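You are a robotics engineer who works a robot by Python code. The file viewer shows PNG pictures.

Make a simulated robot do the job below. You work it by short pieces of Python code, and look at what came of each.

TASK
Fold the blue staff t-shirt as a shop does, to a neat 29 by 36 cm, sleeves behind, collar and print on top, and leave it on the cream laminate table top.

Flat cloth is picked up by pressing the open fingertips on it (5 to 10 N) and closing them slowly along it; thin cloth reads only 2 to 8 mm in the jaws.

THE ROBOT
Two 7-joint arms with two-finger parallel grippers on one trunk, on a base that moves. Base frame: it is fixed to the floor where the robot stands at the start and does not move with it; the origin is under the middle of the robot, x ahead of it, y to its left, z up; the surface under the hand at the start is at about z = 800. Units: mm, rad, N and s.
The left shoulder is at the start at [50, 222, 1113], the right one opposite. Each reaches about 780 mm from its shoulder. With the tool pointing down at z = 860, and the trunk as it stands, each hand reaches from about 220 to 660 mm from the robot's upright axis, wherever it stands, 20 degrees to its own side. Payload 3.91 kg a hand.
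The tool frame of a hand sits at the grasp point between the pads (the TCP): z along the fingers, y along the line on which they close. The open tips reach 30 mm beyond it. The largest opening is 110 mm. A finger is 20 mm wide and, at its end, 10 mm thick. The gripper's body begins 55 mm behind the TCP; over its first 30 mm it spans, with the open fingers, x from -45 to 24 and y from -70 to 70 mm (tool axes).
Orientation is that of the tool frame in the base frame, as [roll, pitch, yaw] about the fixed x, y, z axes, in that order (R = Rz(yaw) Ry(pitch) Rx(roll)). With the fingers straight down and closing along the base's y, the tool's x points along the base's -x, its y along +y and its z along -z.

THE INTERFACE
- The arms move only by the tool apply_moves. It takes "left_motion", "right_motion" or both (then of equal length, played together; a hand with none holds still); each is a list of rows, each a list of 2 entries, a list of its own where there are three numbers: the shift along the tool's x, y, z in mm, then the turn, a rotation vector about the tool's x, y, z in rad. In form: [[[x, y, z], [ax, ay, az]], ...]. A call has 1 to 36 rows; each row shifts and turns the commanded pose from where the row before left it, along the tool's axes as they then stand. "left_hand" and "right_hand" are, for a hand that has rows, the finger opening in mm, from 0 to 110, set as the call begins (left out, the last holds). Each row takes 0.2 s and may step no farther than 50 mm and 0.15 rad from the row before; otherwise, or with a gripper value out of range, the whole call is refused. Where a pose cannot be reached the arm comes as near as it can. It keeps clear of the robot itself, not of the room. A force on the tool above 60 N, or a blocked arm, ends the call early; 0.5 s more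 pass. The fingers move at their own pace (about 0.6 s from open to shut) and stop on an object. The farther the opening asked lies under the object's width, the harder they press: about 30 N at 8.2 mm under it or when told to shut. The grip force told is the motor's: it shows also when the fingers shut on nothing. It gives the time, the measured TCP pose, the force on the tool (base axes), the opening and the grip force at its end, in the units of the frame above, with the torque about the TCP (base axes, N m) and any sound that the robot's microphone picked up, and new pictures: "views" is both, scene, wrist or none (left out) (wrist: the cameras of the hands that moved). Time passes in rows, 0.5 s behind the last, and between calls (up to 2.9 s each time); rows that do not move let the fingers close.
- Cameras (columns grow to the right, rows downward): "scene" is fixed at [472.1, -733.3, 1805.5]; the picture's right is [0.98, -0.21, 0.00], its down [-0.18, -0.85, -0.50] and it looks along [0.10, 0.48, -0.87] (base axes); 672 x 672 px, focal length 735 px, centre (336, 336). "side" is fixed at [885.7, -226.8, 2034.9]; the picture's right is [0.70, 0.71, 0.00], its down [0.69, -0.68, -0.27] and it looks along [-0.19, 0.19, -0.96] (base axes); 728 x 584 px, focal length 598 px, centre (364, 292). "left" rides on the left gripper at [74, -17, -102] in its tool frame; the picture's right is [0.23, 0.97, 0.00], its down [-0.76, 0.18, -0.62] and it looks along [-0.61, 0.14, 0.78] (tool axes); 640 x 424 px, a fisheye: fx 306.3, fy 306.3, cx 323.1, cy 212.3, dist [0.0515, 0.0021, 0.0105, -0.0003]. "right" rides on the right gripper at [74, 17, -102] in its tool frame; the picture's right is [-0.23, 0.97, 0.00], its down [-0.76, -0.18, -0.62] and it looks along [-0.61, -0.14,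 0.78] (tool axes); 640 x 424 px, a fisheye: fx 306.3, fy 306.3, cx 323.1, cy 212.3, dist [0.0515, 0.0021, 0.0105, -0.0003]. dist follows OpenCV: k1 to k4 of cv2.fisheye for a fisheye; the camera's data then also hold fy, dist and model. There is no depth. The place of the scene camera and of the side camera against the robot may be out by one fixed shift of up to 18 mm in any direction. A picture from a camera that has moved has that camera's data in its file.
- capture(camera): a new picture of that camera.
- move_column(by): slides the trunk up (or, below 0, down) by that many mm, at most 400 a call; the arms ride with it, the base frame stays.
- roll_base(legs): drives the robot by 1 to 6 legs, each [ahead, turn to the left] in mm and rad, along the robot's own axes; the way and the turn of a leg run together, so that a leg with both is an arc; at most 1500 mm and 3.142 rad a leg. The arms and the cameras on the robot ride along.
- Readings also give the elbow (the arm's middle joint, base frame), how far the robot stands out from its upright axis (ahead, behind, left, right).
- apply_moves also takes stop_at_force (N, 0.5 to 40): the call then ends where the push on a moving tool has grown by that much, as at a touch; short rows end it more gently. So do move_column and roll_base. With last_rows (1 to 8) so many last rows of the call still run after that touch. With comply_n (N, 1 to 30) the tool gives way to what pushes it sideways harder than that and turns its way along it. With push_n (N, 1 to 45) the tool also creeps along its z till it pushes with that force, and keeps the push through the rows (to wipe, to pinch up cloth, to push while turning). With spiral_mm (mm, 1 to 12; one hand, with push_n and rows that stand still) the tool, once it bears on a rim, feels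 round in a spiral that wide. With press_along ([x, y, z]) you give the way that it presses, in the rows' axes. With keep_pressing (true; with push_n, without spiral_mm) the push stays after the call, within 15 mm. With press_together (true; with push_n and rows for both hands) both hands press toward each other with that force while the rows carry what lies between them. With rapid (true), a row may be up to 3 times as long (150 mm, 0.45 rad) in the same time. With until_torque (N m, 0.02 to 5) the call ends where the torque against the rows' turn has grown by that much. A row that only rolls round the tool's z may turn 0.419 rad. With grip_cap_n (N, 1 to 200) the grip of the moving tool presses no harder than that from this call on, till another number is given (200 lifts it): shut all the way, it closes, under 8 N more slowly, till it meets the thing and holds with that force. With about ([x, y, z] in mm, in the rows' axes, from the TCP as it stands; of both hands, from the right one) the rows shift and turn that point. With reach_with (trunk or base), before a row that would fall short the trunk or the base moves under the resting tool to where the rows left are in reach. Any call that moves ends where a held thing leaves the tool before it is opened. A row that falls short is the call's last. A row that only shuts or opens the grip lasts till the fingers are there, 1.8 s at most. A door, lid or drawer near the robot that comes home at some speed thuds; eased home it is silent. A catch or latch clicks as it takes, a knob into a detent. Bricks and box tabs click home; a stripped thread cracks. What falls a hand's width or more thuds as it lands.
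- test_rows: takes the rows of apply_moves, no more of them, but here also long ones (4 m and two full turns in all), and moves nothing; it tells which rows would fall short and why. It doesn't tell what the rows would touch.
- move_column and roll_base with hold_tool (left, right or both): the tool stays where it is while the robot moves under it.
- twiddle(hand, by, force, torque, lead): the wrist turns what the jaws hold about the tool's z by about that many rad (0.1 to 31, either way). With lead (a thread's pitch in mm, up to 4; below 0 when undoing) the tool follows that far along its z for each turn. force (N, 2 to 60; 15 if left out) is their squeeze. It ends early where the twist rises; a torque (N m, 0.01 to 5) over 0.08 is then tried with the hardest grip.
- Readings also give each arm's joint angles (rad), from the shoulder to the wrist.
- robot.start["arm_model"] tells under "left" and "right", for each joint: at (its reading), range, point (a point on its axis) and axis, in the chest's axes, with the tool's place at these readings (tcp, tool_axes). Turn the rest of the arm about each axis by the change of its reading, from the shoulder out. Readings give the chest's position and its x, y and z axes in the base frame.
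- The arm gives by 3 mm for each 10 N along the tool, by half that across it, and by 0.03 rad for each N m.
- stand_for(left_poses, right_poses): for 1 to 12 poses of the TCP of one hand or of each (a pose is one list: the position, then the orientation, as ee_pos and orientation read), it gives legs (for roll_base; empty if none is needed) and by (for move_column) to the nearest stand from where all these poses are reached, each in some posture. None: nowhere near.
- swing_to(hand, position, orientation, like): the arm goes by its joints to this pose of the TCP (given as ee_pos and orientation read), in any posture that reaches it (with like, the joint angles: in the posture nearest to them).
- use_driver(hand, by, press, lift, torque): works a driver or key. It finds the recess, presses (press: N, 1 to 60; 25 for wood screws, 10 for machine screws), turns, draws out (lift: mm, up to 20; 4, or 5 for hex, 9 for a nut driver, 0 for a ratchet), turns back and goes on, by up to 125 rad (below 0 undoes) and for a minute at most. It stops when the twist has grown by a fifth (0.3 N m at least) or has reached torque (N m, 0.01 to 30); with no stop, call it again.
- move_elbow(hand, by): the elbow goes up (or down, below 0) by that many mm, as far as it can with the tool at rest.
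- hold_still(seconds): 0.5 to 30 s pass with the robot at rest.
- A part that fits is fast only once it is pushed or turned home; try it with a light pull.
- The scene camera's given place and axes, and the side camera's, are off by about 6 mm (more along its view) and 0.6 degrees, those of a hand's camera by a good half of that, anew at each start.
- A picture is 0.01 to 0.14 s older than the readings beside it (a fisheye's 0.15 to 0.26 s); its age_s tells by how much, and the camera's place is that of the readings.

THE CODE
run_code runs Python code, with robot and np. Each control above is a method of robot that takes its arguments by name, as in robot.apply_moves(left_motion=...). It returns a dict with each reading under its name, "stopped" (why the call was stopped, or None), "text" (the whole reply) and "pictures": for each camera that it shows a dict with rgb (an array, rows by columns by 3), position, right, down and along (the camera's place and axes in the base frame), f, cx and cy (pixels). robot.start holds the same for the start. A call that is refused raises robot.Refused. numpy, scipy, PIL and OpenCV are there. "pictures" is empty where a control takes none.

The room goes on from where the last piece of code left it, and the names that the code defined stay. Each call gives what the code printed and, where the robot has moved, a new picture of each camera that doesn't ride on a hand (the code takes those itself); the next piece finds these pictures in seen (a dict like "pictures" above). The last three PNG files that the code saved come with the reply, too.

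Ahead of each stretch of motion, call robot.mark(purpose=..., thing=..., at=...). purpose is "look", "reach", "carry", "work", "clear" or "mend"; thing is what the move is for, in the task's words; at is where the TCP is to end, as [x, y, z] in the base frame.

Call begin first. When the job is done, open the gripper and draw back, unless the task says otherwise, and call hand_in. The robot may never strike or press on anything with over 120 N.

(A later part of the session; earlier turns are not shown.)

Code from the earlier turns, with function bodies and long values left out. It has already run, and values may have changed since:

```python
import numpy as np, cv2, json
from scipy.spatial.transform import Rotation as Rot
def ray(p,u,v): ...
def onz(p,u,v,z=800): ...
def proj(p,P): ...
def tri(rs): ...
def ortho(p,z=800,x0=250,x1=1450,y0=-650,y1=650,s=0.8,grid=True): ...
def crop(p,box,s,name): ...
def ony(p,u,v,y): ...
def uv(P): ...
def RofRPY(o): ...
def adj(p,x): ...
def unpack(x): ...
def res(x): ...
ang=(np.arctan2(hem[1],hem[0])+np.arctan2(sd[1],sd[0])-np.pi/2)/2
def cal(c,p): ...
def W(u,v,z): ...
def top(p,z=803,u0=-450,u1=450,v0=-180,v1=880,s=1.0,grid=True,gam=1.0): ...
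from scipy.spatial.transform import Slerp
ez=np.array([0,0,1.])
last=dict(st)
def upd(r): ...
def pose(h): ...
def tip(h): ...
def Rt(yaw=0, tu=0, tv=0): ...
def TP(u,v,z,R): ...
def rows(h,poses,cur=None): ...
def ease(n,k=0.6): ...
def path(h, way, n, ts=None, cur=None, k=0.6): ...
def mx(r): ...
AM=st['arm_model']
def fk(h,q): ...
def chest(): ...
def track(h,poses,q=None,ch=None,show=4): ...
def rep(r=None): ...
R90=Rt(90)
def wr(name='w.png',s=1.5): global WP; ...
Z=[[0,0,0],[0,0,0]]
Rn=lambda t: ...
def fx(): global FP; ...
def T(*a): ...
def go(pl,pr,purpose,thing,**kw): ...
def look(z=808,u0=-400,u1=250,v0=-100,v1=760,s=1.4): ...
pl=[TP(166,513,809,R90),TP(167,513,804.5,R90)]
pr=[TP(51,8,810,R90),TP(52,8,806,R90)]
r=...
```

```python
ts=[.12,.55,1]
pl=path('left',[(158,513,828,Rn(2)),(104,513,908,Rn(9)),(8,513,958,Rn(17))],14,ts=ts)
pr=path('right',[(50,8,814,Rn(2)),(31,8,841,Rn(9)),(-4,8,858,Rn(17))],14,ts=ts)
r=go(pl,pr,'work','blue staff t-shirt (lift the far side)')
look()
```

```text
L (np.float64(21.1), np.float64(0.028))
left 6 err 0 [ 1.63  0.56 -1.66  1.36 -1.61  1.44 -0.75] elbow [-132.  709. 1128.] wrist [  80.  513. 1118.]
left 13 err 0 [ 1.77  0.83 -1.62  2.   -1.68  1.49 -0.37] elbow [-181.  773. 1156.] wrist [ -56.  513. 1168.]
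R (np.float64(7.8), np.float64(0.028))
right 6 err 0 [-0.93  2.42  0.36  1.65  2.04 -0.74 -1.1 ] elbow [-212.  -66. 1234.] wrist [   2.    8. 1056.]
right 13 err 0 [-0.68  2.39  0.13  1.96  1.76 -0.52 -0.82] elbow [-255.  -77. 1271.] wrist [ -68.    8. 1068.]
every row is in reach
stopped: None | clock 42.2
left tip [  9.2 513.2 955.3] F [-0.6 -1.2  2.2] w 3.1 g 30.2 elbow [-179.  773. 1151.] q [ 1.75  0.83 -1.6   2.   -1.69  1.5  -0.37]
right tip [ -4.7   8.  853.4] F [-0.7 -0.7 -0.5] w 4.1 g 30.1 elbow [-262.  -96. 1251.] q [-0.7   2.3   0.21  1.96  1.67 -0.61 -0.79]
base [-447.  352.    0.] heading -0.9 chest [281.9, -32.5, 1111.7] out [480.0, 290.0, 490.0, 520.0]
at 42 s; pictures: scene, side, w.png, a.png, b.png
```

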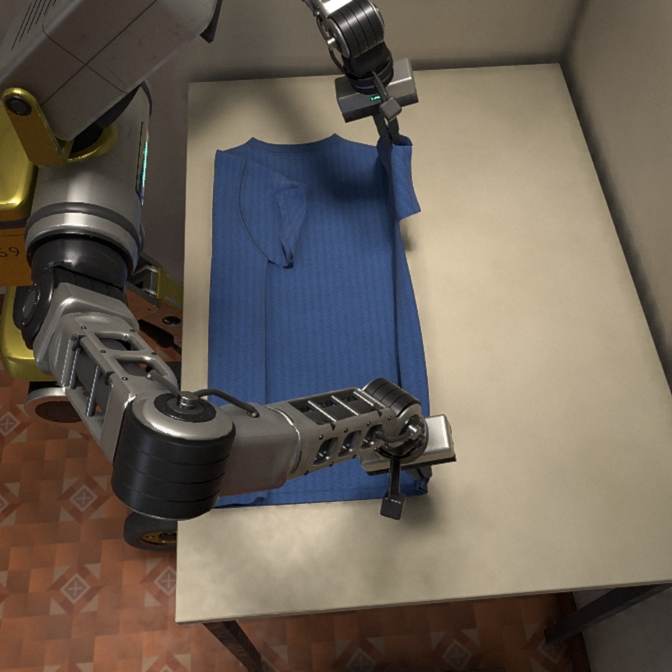

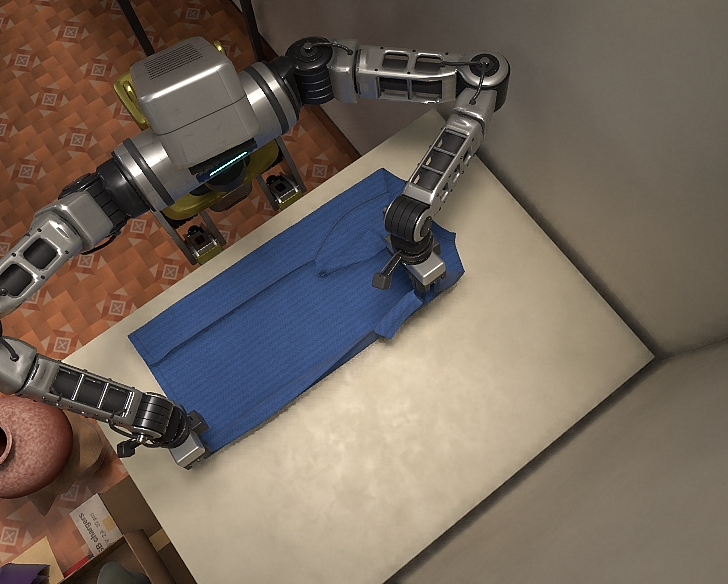

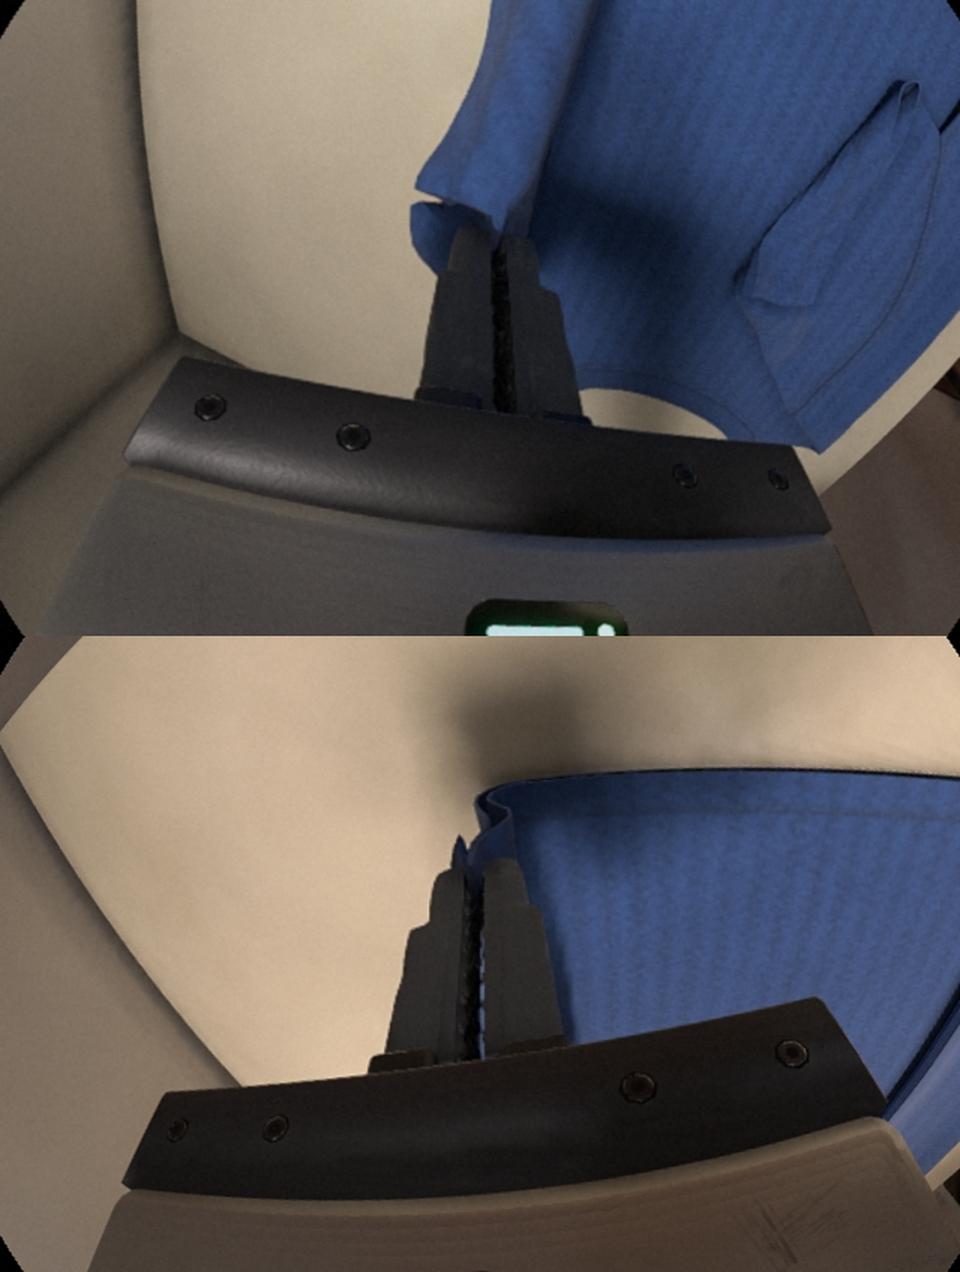

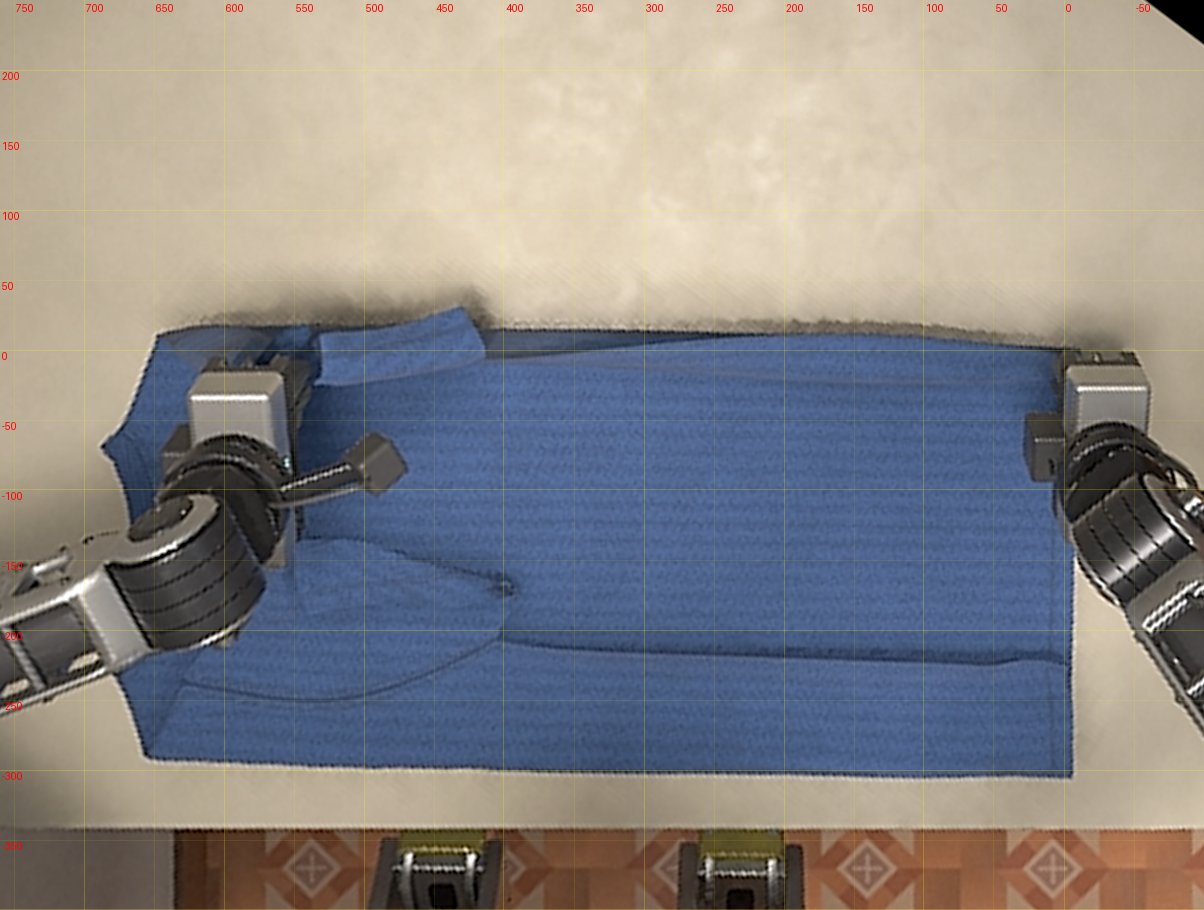

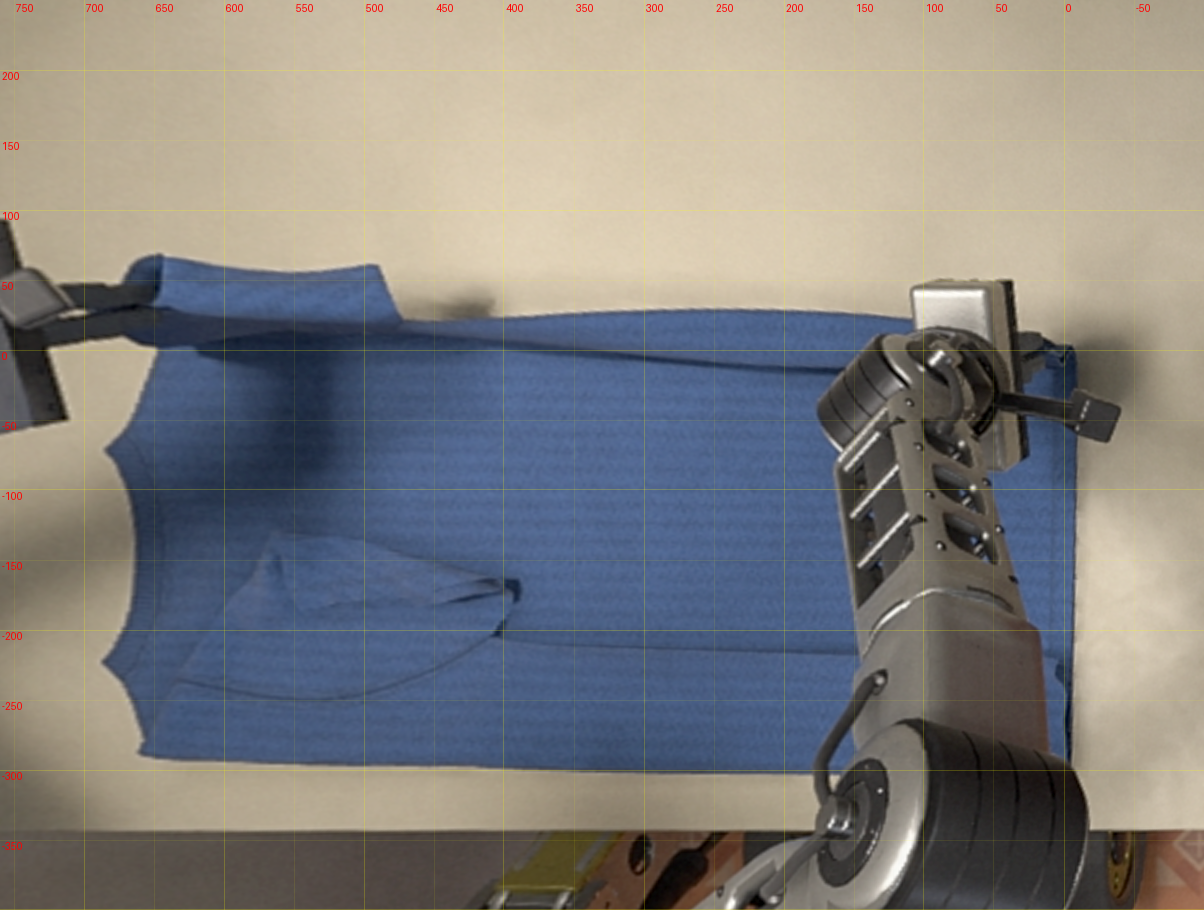

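```python
def stance(u,v,th,z=1112.7): return W(u,v,z),Rot.from_rotvec(ez*(ang+np.radians(th))).as_matrix()
def ik(h,P,Q,q,ch):
    c,A=ch; lim=np.array(AM[h]['range']); Pc,Qc=A.T@(P-c),A.T@Q; q=np.array(q,float)
    for it in range(50):
        p,R,pp,ax=fk(h,q); e=np.r_[(Pc-p)/300,Rot.from_matrix(Qc@R.T).as_rotvec()]
        if np.linalg.norm(e)<2e-3: break
        J=np.vstack([np.cross(ax,p-pp).T/300,ax.T])
        w=np.ones(7)
        dq=J.T@np.linalg.solve(J@J.T+1e-3*np.eye(6),e)
        hit=((q<=lim[:,0]+.051)&(dq<0))|((q>=lim[:,1]-.051)&(dq>0))
        if hit.any():
            J[:,hit]=0; dq=J.T@np.linalg.solve(J@J.T+1e-3*np.eye(6),e)
        q=np.clip(q+np.clip(dq,-.2,.2),lim[:,0]+.05,lim[:,1]-.05)
    return q,np.linalg.norm(e)*300,np.vstack([pp[[1,3,5]],p])
def segd(a,b,c,d):
    t=np.linspace(0,1,12)[:,None]; X=a+t*(b-a); Y=c+t*(d-c)
    return np.linalg.norm(X[:,None]-Y[None],axis=2).min()
def clear(Lp,Rp):
    aa=min(segd(Lp[i],Lp[i+1],Rp[j],Rp[j+1]) for i in range(3) for j in range(3))
    ch=min(segd(X[i],X[i+1],np.array([50,-160,0.]),np.array([50,160,0.])) for X in (Lp,Rp) for i in (1,2))
    return round(aa),round(ch)
def sim(keys,q0=None,n=6,verbose=True):
    # keys: (stance, left tip (u,v,z,R), right tip)
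    ql,qr=q0 or (last['left_joint angles'],last['right_joint angles']); worst=0
    for a,b in zip(keys[:-1],keys[1:]):
        me=[0,0]; ma=[999,999]; mv=0
        for t in np.linspace(0,1,n+1)[1:]:
            ch=stance(*(np.array(a[0])*(1-t)+np.array(b[0])*t)); o=[]
            for i,(h,q) in enumerate((('left',ql),('right',qr))):
                A_,B_=a[1+i],b[1+i]; Q=Slerp([0,1],Rot.from_matrix(np.array([A_[3],B_[3]])))(t).as_matrix()
                P,_=TP(*(np.array(A_[:3])*(1-t)+np.array(B_[:3])*t),Q); o.append(ik(h,P,Q,q,ch)); me[i]=max(me[i],o[i][1])
            ql,qr=o[0][0],o[1][0]; cl=clear(o[0][2],o[1][2]); ma=[min(ma[0],cl[0]),min(ma[1],cl[1])]
            El=uv(ch[0]+ch[1]@o[0][2][1]); Er=uv(ch[0]+ch[1]@o[1][2][1]); mv=max(mv,El[1])
        if verbose: print(b[0],b[1][:3],'err',np.round(me),'clr',ma,'maxElv',round(mv),'\n   L',ql.round(2),El.round(),'\n   R',qr.round(2),Er.round())
    return ql,qr
Y=lambda tu=0,tv=0: Rt(180,tu=tu,tv=tv)
k0=((-447,352,-0.9),(9,513,955,Rn(17)),(-5,8,853,Rn(17)))
S1=(-575,318,35)
S2=(-575,318,55)
keys=[k0,(S1,k0[1],k0[2]),
 (S1,(-165,513,826,Rn(25)),(-67,8,821,Rn(25))),
 (S1,(-250,513,815,Rn(0)),(-140,8,812,Rn(0))),
 (S1,(-262,580,900,Rt(130)),(-80,150,900,Rt(130))),
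 (S2,(-262,645,900,Y()),(-40,400,900,Y())),
 (S2,(-256,645,803,Y()),(-36,645,803,Y())),
 (S2,(-256,560,890,Y(0,10)),(-36,560,890,Y(0,10))),
 (S2,(-258,460,900,Y(0,15)),(-38,460,900,Y(0,15))),
 (S2,(-260,380,900,Y(0,15)),(-40,380,900,Y(0,15))),
 (S2,(-260,300,900,Y(0,15)),(-40,300,900,Y(0,15))),
]
sim(keys);
```

```text
(-575, 318, 35) (9, 513, 955) err [69.  0.] clr [406, 273] maxElv 758 
   L [ 1.75 -0.35 -1.68  0.54 -1.46  1.23 -1.26] [-369.  586. 1115.] 
   R [ 0.17  2.15 -0.94  1.89  1.84 -0.51 -1.  ] [-270.  -54. 1262.]
(-575, 318, 35) (-165, 513, 826) err [1. 0.] clr [389, 272] maxElv 727 
   L [ 1.53  0.18 -1.81  1.72 -2.04  1.09 -0.49] [-439.  727. 1096.] 
   R [ 0.39  2.17 -1.31  2.18  0.86 -0.36 -0.18] [-304.  -76. 1256.]
(-575, 318, 35) (-250, 513, 815) err [0. 0.] clr [388, 305] maxElv 727 
   L [ 1.54  0.17 -1.8   1.69 -1.62  1.35 -0.65] [-436.  724. 1100.] 
   R [-0.55  2.52 -0.99  2.13  0.63  0.27  0.47] [-193.   85. 1305.]
(-575, 318, 35) (-262, 580, 900) err [0. 0.] clr [396, 307] maxElv 765 
   L [ 1.7   0.38 -1.69  1.77 -1.47  1.47 -0.1 ] [-483.  765. 1146.] 
   R [-0.23  2.51 -0.45  2.1  -0.75  0.66  1.47] [-244.   55. 1338.]
(-575, 318, 55) (-262, 645, 900) err [1. 0.] clr [330, 300] maxElv 760 
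   L [ 1.68 -0.01 -1.69  1.29 -1.43  1.48  0.32] [-541.  716. 1142.] 
   R [-0.42  2.44 -0.14  1.93 -0.83  0.8   1.15] [-143.  209. 1311.]
(-575, 318, 55) (-256, 645, 803) err [ 0. 78.] clr [217, 297] maxElv 716 
   L [ 1.51 -0.05 -1.81  1.2  -1.54  1.33  0.3 ] [-530.  708. 1090.] 
   R [-1.1   2.52  0.59  1.47 -1.05  0.87  1.46] [ -98.  324. 1210.]
(-575, 318, 55) (-256, 560, 890) err [ 0. 56.] clr [215, 287] maxElv 705 
   L [ 1.72 -0.21 -1.74  1.4  -1.53  1.5   0.64] [-498.  672. 1152.] 
   R [-0.93  2.36  0.56  1.59 -1.05  0.92  1.4 ] [ -93.  267. 1231.]
(-575, 318, 55) (-258, 460, 900) err [33.  0.] clr [217, 224] maxElv 663 
   L [ 1.6  -0.35 -1.63  1.42 -1.7   1.7   1.01] [-475.  638. 1070.] 
   R [-0.52  1.95  0.3   1.92 -1.29  0.97  1.4 ] [ -97.  136. 1204.]
(-575, 318, 55) (-260, 380, 900) err [92.  0.] clr [195, 188] maxElv 638 
   L [ 1.6  -0.35 -1.63  1.41 -1.7   1.7   1.06] [-475.  638. 1070.] 
   R [ 0.28  1.88 -0.49  2.06 -1.31  1.01  1.26] [-133.   63. 1197.]
(-575, 318, 55) (-260, 300, 900) err [165.   1.] clr [194, 187] maxElv 638 
   L [ 1.6  -0.35 -1.63  1.41 -1.7   1.7   1.09] [-475.  638. 1070.] 
   R [ 0.51  2.13 -0.91  2.11 -1.1   0.85  0.94] [-186.   32. 1246.]
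at 42 s; pictures: none, as the robot has not moved
```

```python
for S1 in [(-515,338,22),(-530,330,28)]:
    keys=[k0,(S1,k0[1],k0[2]),
     (S1,(-100,513,915,Rn(20)),(-42,8,842,Rn(20))),
     (S1,(-165,513,826,Rn(22)),(-67,8,821,Rn(22))),
     (S1,(-175,513,818,Rn(0)),(-75,8,813,Rn(0))),
     (S1,(-230,513,818,Rn(0)),(-140,8,812,Rn(0)))]
    sim(keys); print()
def emu(h,S,key):
    c,A=stance(*S); c0,A0=chest(); P,Q=TP(*key)
    return c0+A0@(A.T@(P-c)),A0@A.T@Q
def emutest(keys,n=3,cur=None):
    L=[];R=[]
    for a,b in zip(keys[:-1],keys[1:]):
        for t in np.linspace(0,1,n+1)[1:]:
            S=np.array(a[0])*(1-t)+np.array(b[0])*t
            for i,X in enumerate((L,R)):
                A_,B_=a[1+i],b[1+i]; Q=Slerp([0,1],Rot.from_matrix(np.array([A_[3],B_[3]])))(t).as_matrix()
                X.append(emu(None,S,(*(np.array(A_[:3])*(1-t)+np.array(B_[:3])*t),Q)))
    return robot.test_rows(left_motion=rows('left',L),right_motion=rows('right',R))['text']
print(emutest(keys))
```

```text
(-515, 338, 22) (9, 513, 955) err [0. 0.] clr [444, 308] maxElv 766 
   L [ 1.69  0.12 -1.58  1.23 -1.66  1.4  -0.83] [-284.  689. 1149.] 
   R [-0.04  2.1  -0.59  2.    1.64 -0.59 -0.84] [-267.  -84. 1253.]
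(-515, 338, 22) (-100, 513, 915) err [0. 1.] clr [419, 305] maxElv 758 
   L [ 1.67  0.4  -1.65  1.87 -1.81  1.35 -0.44] [-328.  758. 1138.] 
   R [ 0.02  2.18 -0.77  2.16  1.34 -0.43 -0.55] [-280.  -79. 1271.]
(-515, 338, 22) (-165, 513, 826) err [0. 0.] clr [396, 273] maxElv 777 
   L [ 1.51  0.49 -1.82  2.13 -2.15  1.28 -0.19] [-346.  777. 1091.] 
   R [ 0.15  2.11 -0.94  2.25  0.98 -0.45 -0.3 ] [-294.  -97. 1251.]
(-515, 338, 22) (-175, 513, 818) err [0. 0.] clr [400, 280] maxElv 774 
   L [ 1.52  0.38 -1.76  1.84 -1.67  1.38 -0.48] [-324.  754. 1094.] 
   R [-0.17  2.09 -0.57  2.    1.87 -0.72 -1.01] [-249.  -79. 1246.]
(-515, 338, 22) (-230, 513, 818) err [0. 0.] clr [401, 282] maxElv 773 
   L [ 1.52  0.47 -1.79  2.07 -1.73  1.38 -0.33] [-341.  773. 1095.] 
   R [-0.09  2.23 -0.81  2.23  1.77 -0.51 -0.91] [-267.  -65. 1281.]

(-530, 330, 28) (9, 513, 955) err [0. 0.] clr [439, 295] maxElv 763 
   L [ 1.68 -0.08 -1.57  0.96 -1.63  1.38 -1.01] [-310.  647. 1146.] 
   R [ 0.09  2.16 -0.81  2.    1.7  -0.51 -0.88] [-261.  -69. 1266.]
(-530, 330, 28) (-100, 513, 915) err [0. 1.] clr [411, 300] maxElv 736 
   L [ 1.66  0.25 -1.64  1.7  -1.79  1.32 -0.57] [-358.  736. 1137.] 
   R [ 0.1   2.23 -0.95  2.17  1.35 -0.34 -0.54] [-271.  -61. 1283.]
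(-530, 330, 28) (-165, 513, 826) err [0. 0.] clr [389, 290] maxElv 761 
   L [ 1.51  0.37 -1.8   1.98 -2.09  1.22 -0.32] [-381.  761. 1092.] 
   R [ 0.28  2.16 -1.15  2.25  0.95 -0.4  -0.27] [-290.  -86. 1259.]
(-530, 330, 28) (-175, 513, 818) err [0. 0.] clr [392, 294] maxElv 757 
   L [ 1.52  0.24 -1.75  1.67 -1.64  1.38 -0.62] [-355.  732. 1094.] 
   R [-0.04  2.13 -0.79  2.    1.94 -0.65 -1.07] [-242.  -63. 1258.]
(-530, 330, 28) (-230, 513, 818) err [0. 0.] clr [394, 296] maxElv 756 
   L [ 1.53  0.34 -1.78  1.92 -1.69  1.38 -0.47] [-375.  756. 1096.] 
   R [-0.02  2.27 -0.98  2.23  1.84 -0.44 -0.98] [-257.  -47. 1290.]

every row is in reach
at 43 s; pictures: scene, side
```

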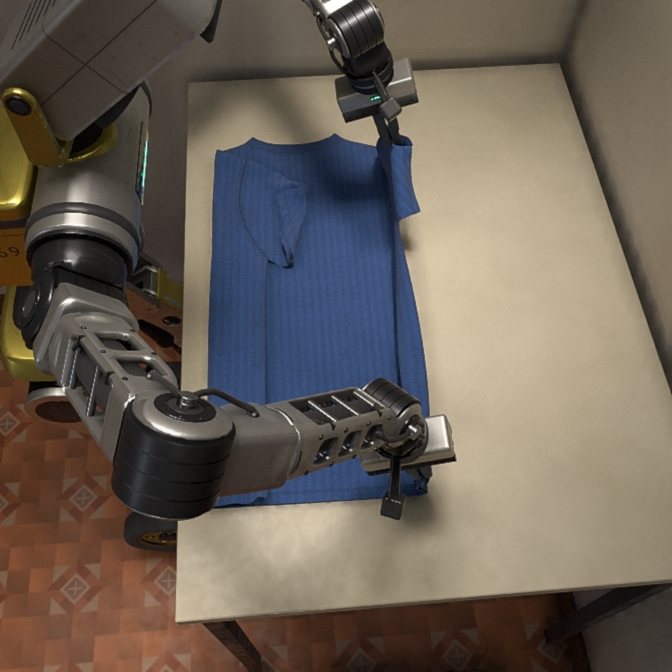

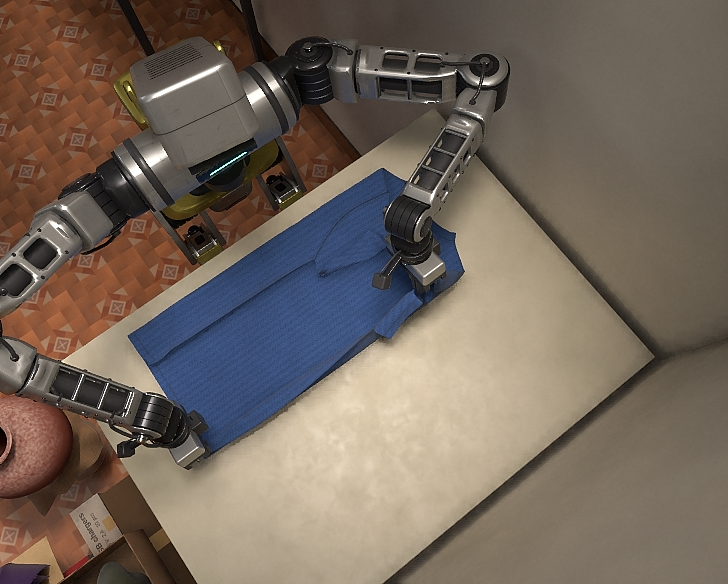

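```python
robot.mark(purpose='work',thing='blue staff t-shirt (step back to lay the far side over)',at=pose('left')[0].round().tolist())
r=robot.roll_base(legs=[[-95,0.46]],hold_tool='both'); rep(r)
if r['stopped'] is None:
    ts=[.5,1]
    pl=path('left',[(-103,513,910,Rn(21)),(-162,513,828,Rn(25))],14,ts=ts)
    pr=path('right',[(-43,8,842,Rn(21)),(-65,8,821,Rn(25))],14,ts=ts)
    r=go(pl,pr,'work','blue staff t-shirt (fold the far side over)')
look()
```

```text
stopped: None | clock 47.9
left tip [  9.8 515.4 954.8] F [-1.4 -0.6  2.9] w 3.1 g 29.9 elbow [-310.  647. 1147.] q [ 1.69 -0.05 -1.58  0.94 -1.63  1.38 -1.  ]
right tip [ -2.1   9.5 853.2] F [ 0.8 -0.9  0. ] w 4.2 g 29.8 elbow [-265.  -74. 1255.] q [-0.04  2.11 -0.62  1.93  1.74 -0.57 -0.91]
base [-541.  327.    0.] heading 25.6 chest [189.5, -39.7, 1113.3] out [610.0, 290.0, 290.0, 590.0]
L (np.float64(20.9), np.float64(0.013))
left 6 err 0 [ 1.66  0.3  -1.66  1.73 -1.81  1.29 -0.54] elbow [-360.  740. 1137.] wrist [-182.  513. 1115.]
left 13 err 0 [ 1.52  0.41 -1.82  2.01 -2.16  1.2  -0.27] elbow [-381.  764. 1094.] wrist [-255.  513. 1027.]
R (np.float64(7.5), np.float64(0.015))
right 6 err 0 [-0.01  2.21 -0.81  2.13  1.33 -0.35 -0.5 ] elbow [-277.  -64. 1280.] wrist [-122.    8. 1047.]
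right 13 err 0 [ 0.23  2.1  -1.05  2.22  0.85 -0.44 -0.19] elbow [-302.  -97. 1247.] wrist [-158.    8. 1020.]
every row is in reach
stopped: None | clock 51.3
left tip [-162.5  512.7  827.9] F [-0.6 -0.6  2.7] w 3.1 g 30.4 elbow [-383.  764. 1090.] q [ 1.5   0.41 -1.8   2.   -2.16  1.21 -0.28]
right tip [-65.4   8.3 821.4] F [ 0.5 -0.5  0.3] w 4.1 g 29.5 elbow [-302.  -97. 1248.] q [ 0.22  2.1  -1.04  2.22  0.87 -0.44 -0.2 ]
base [-541.  327.    0.] heading 25.6 chest [189.5, -39.8, 1113.3] out [440.0, 290.0, 380.0, 550.0]
at 51 s; pictures: scene, side, w.png, a.png, b.png
```

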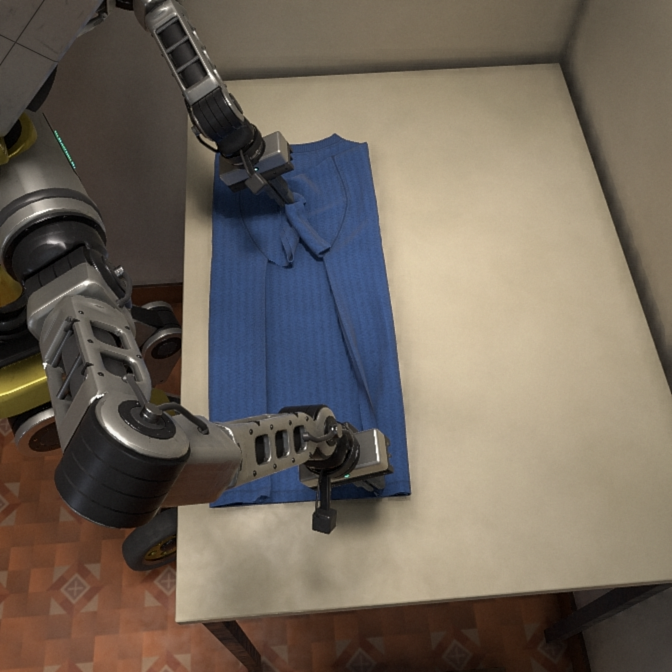

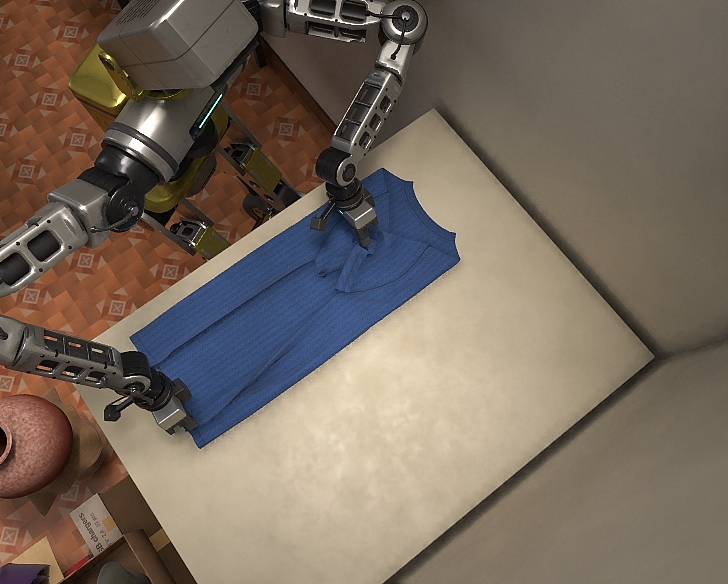

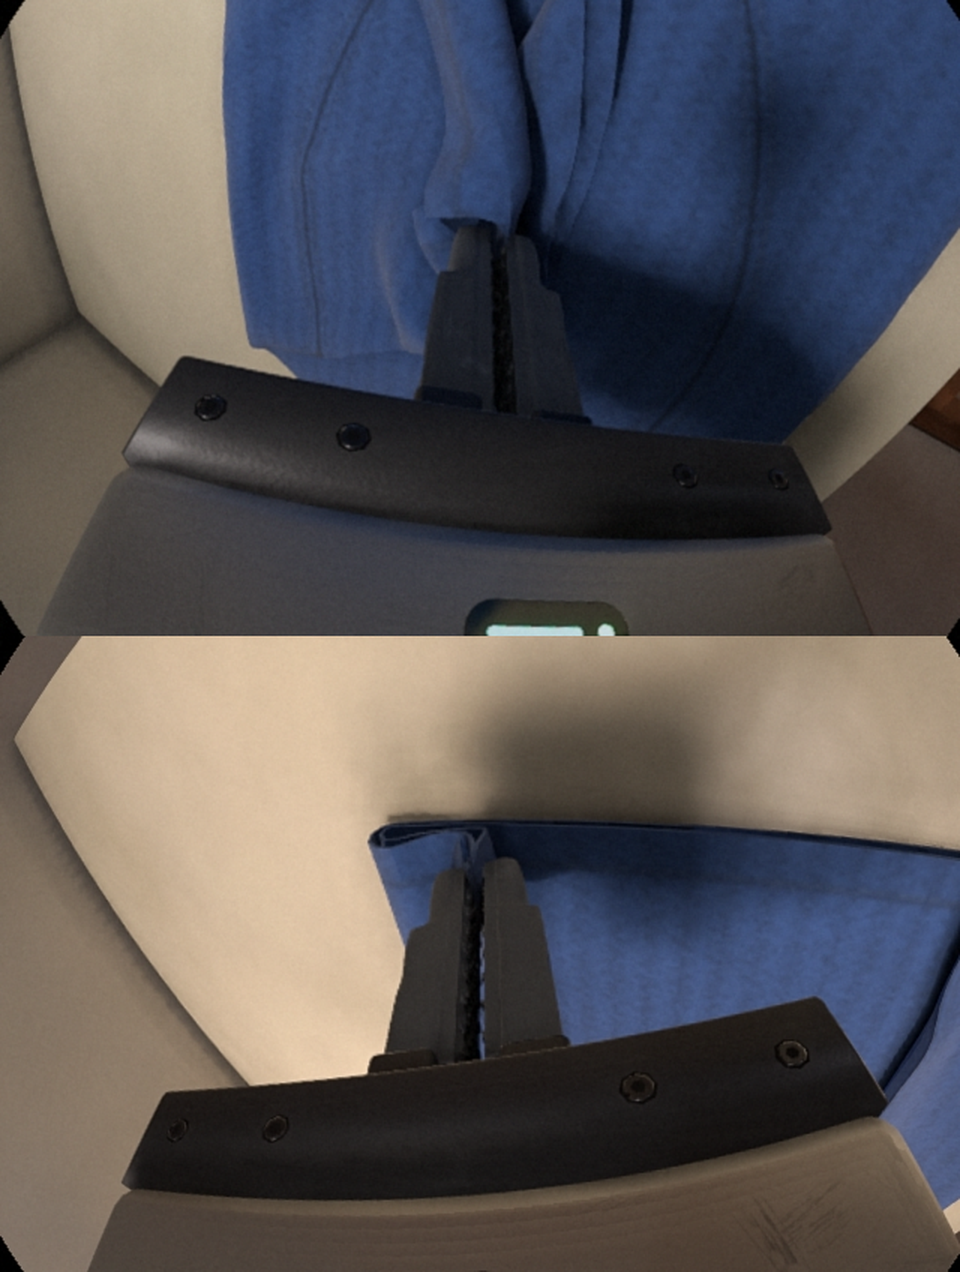

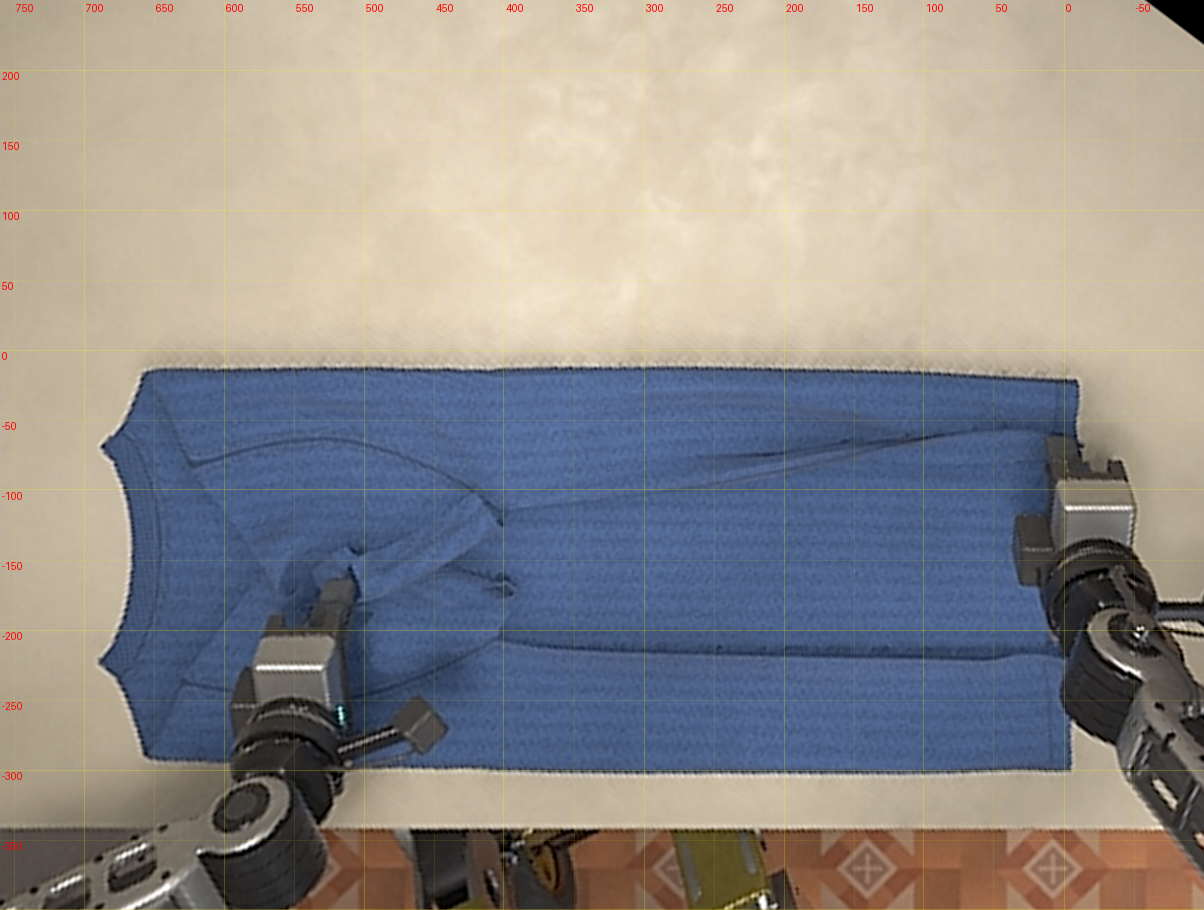

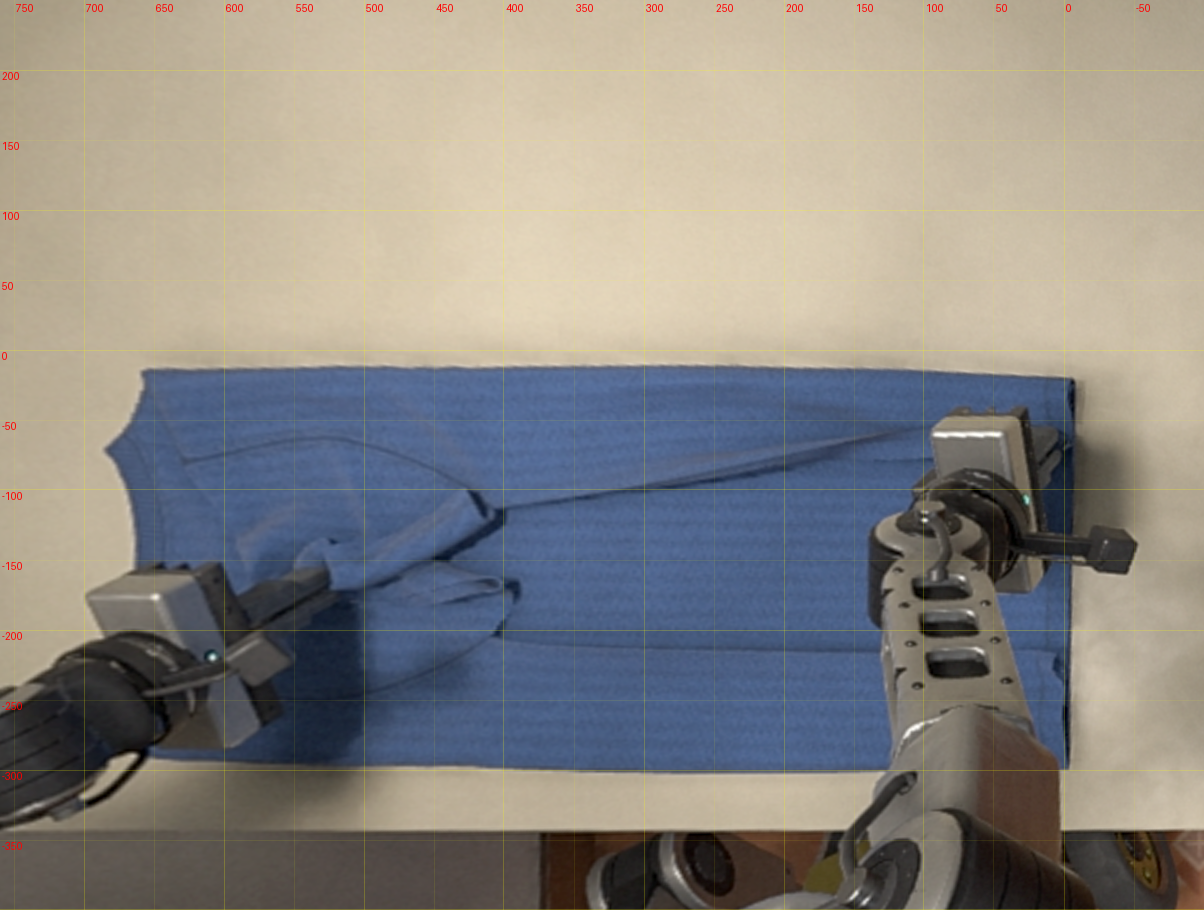

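```python
pl=path('left',[(-152,513,824,Rn(25))],4); pr=path('right',[(-51,8,819,Rn(25))],4)
r=go(pl,pr,'work','blue staff t-shirt (settle the far fold)')
pl=path('left',[(-154,513,827,Rn(20))],3); pr=path('right',[(-53,8,820,Rn(20))],3)
r=go(pl,pr,'clear','blue staff t-shirt (let go of the far side)',left_hand=26,right_hand=26)
look()
```

```text
L (np.float64(3.4), np.float64(0.002))
left 3 err 0 [ 1.5   0.39 -1.8   1.96 -2.16  1.2  -0.3 ] elbow [-379.  761. 1088.] wrist [-245.  513. 1023.]
R (np.float64(4.4), np.float64(0.002))
right 3 err 0 [ 0.19  2.07 -0.99  2.18  0.92 -0.44 -0.24] elbow [-294.  -97. 1242.] wrist [-144.    8. 1018.]
every row is in reach
stopped: None | clock 52.3
left tip [-151.3  513.1  824. ] F [-1.5 -1.1  3.2] w 3.1 g 30.0 elbow [-378.  760. 1088.] q [ 1.5   0.39 -1.8   1.96 -2.17  1.2  -0.3 ]
right tip [-50.7   7.6 819.2] F [-0.8  0.3  0.5] w 4.1 g 29.2 elbow [-295.  -97. 1242.] q [ 0.19  2.08 -1.    2.17  0.91 -0.43 -0.24]
base [-541.  327.    0.] heading 25.6 chest [189.5, -39.7, 1113.3] out [450.0, 290.0, 380.0, 560.0]
L (np.float64(1.7), np.float64(0.037))
left 2 err 0 [ 1.52  0.37 -1.78  1.91 -2.03  1.23 -0.37] elbow [-373.  756. 1094.] wrist [-229.  513. 1034.]
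R (np.float64(0.8), np.float64(0.038))
right 2 err 0 [ 0.02  2.13 -0.85  2.13  1.2  -0.39 -0.43] elbow [-277.  -78. 1259.] wrist [-128.    8. 1027.]
every row is in reach
stopped: None | clock 53.4
left tip [-154.4  513.   827.1] F [-1.3 -0.3  2. ] w 26.1 g 0.1 elbow [-373.  756. 1094.] q [ 1.52  0.37 -1.78  1.91 -2.03  1.23 -0.37]
right tip [-52.5   8.1 819.7] F [-1.8 -1.3  0.7] w 26.1 g 0.1 elbow [-277.  -80. 1257.] q [ 0.03  2.12 -0.86  2.13  1.19 -0.41 -0.42]
base [-541.  327.    0.] heading 25.6 chest [189.5, -39.7, 1113.3] out [460.0, 290.0, 370.0, 560.0]
at 53 s; pictures: scene, side, w.png, a.png, b.png
```

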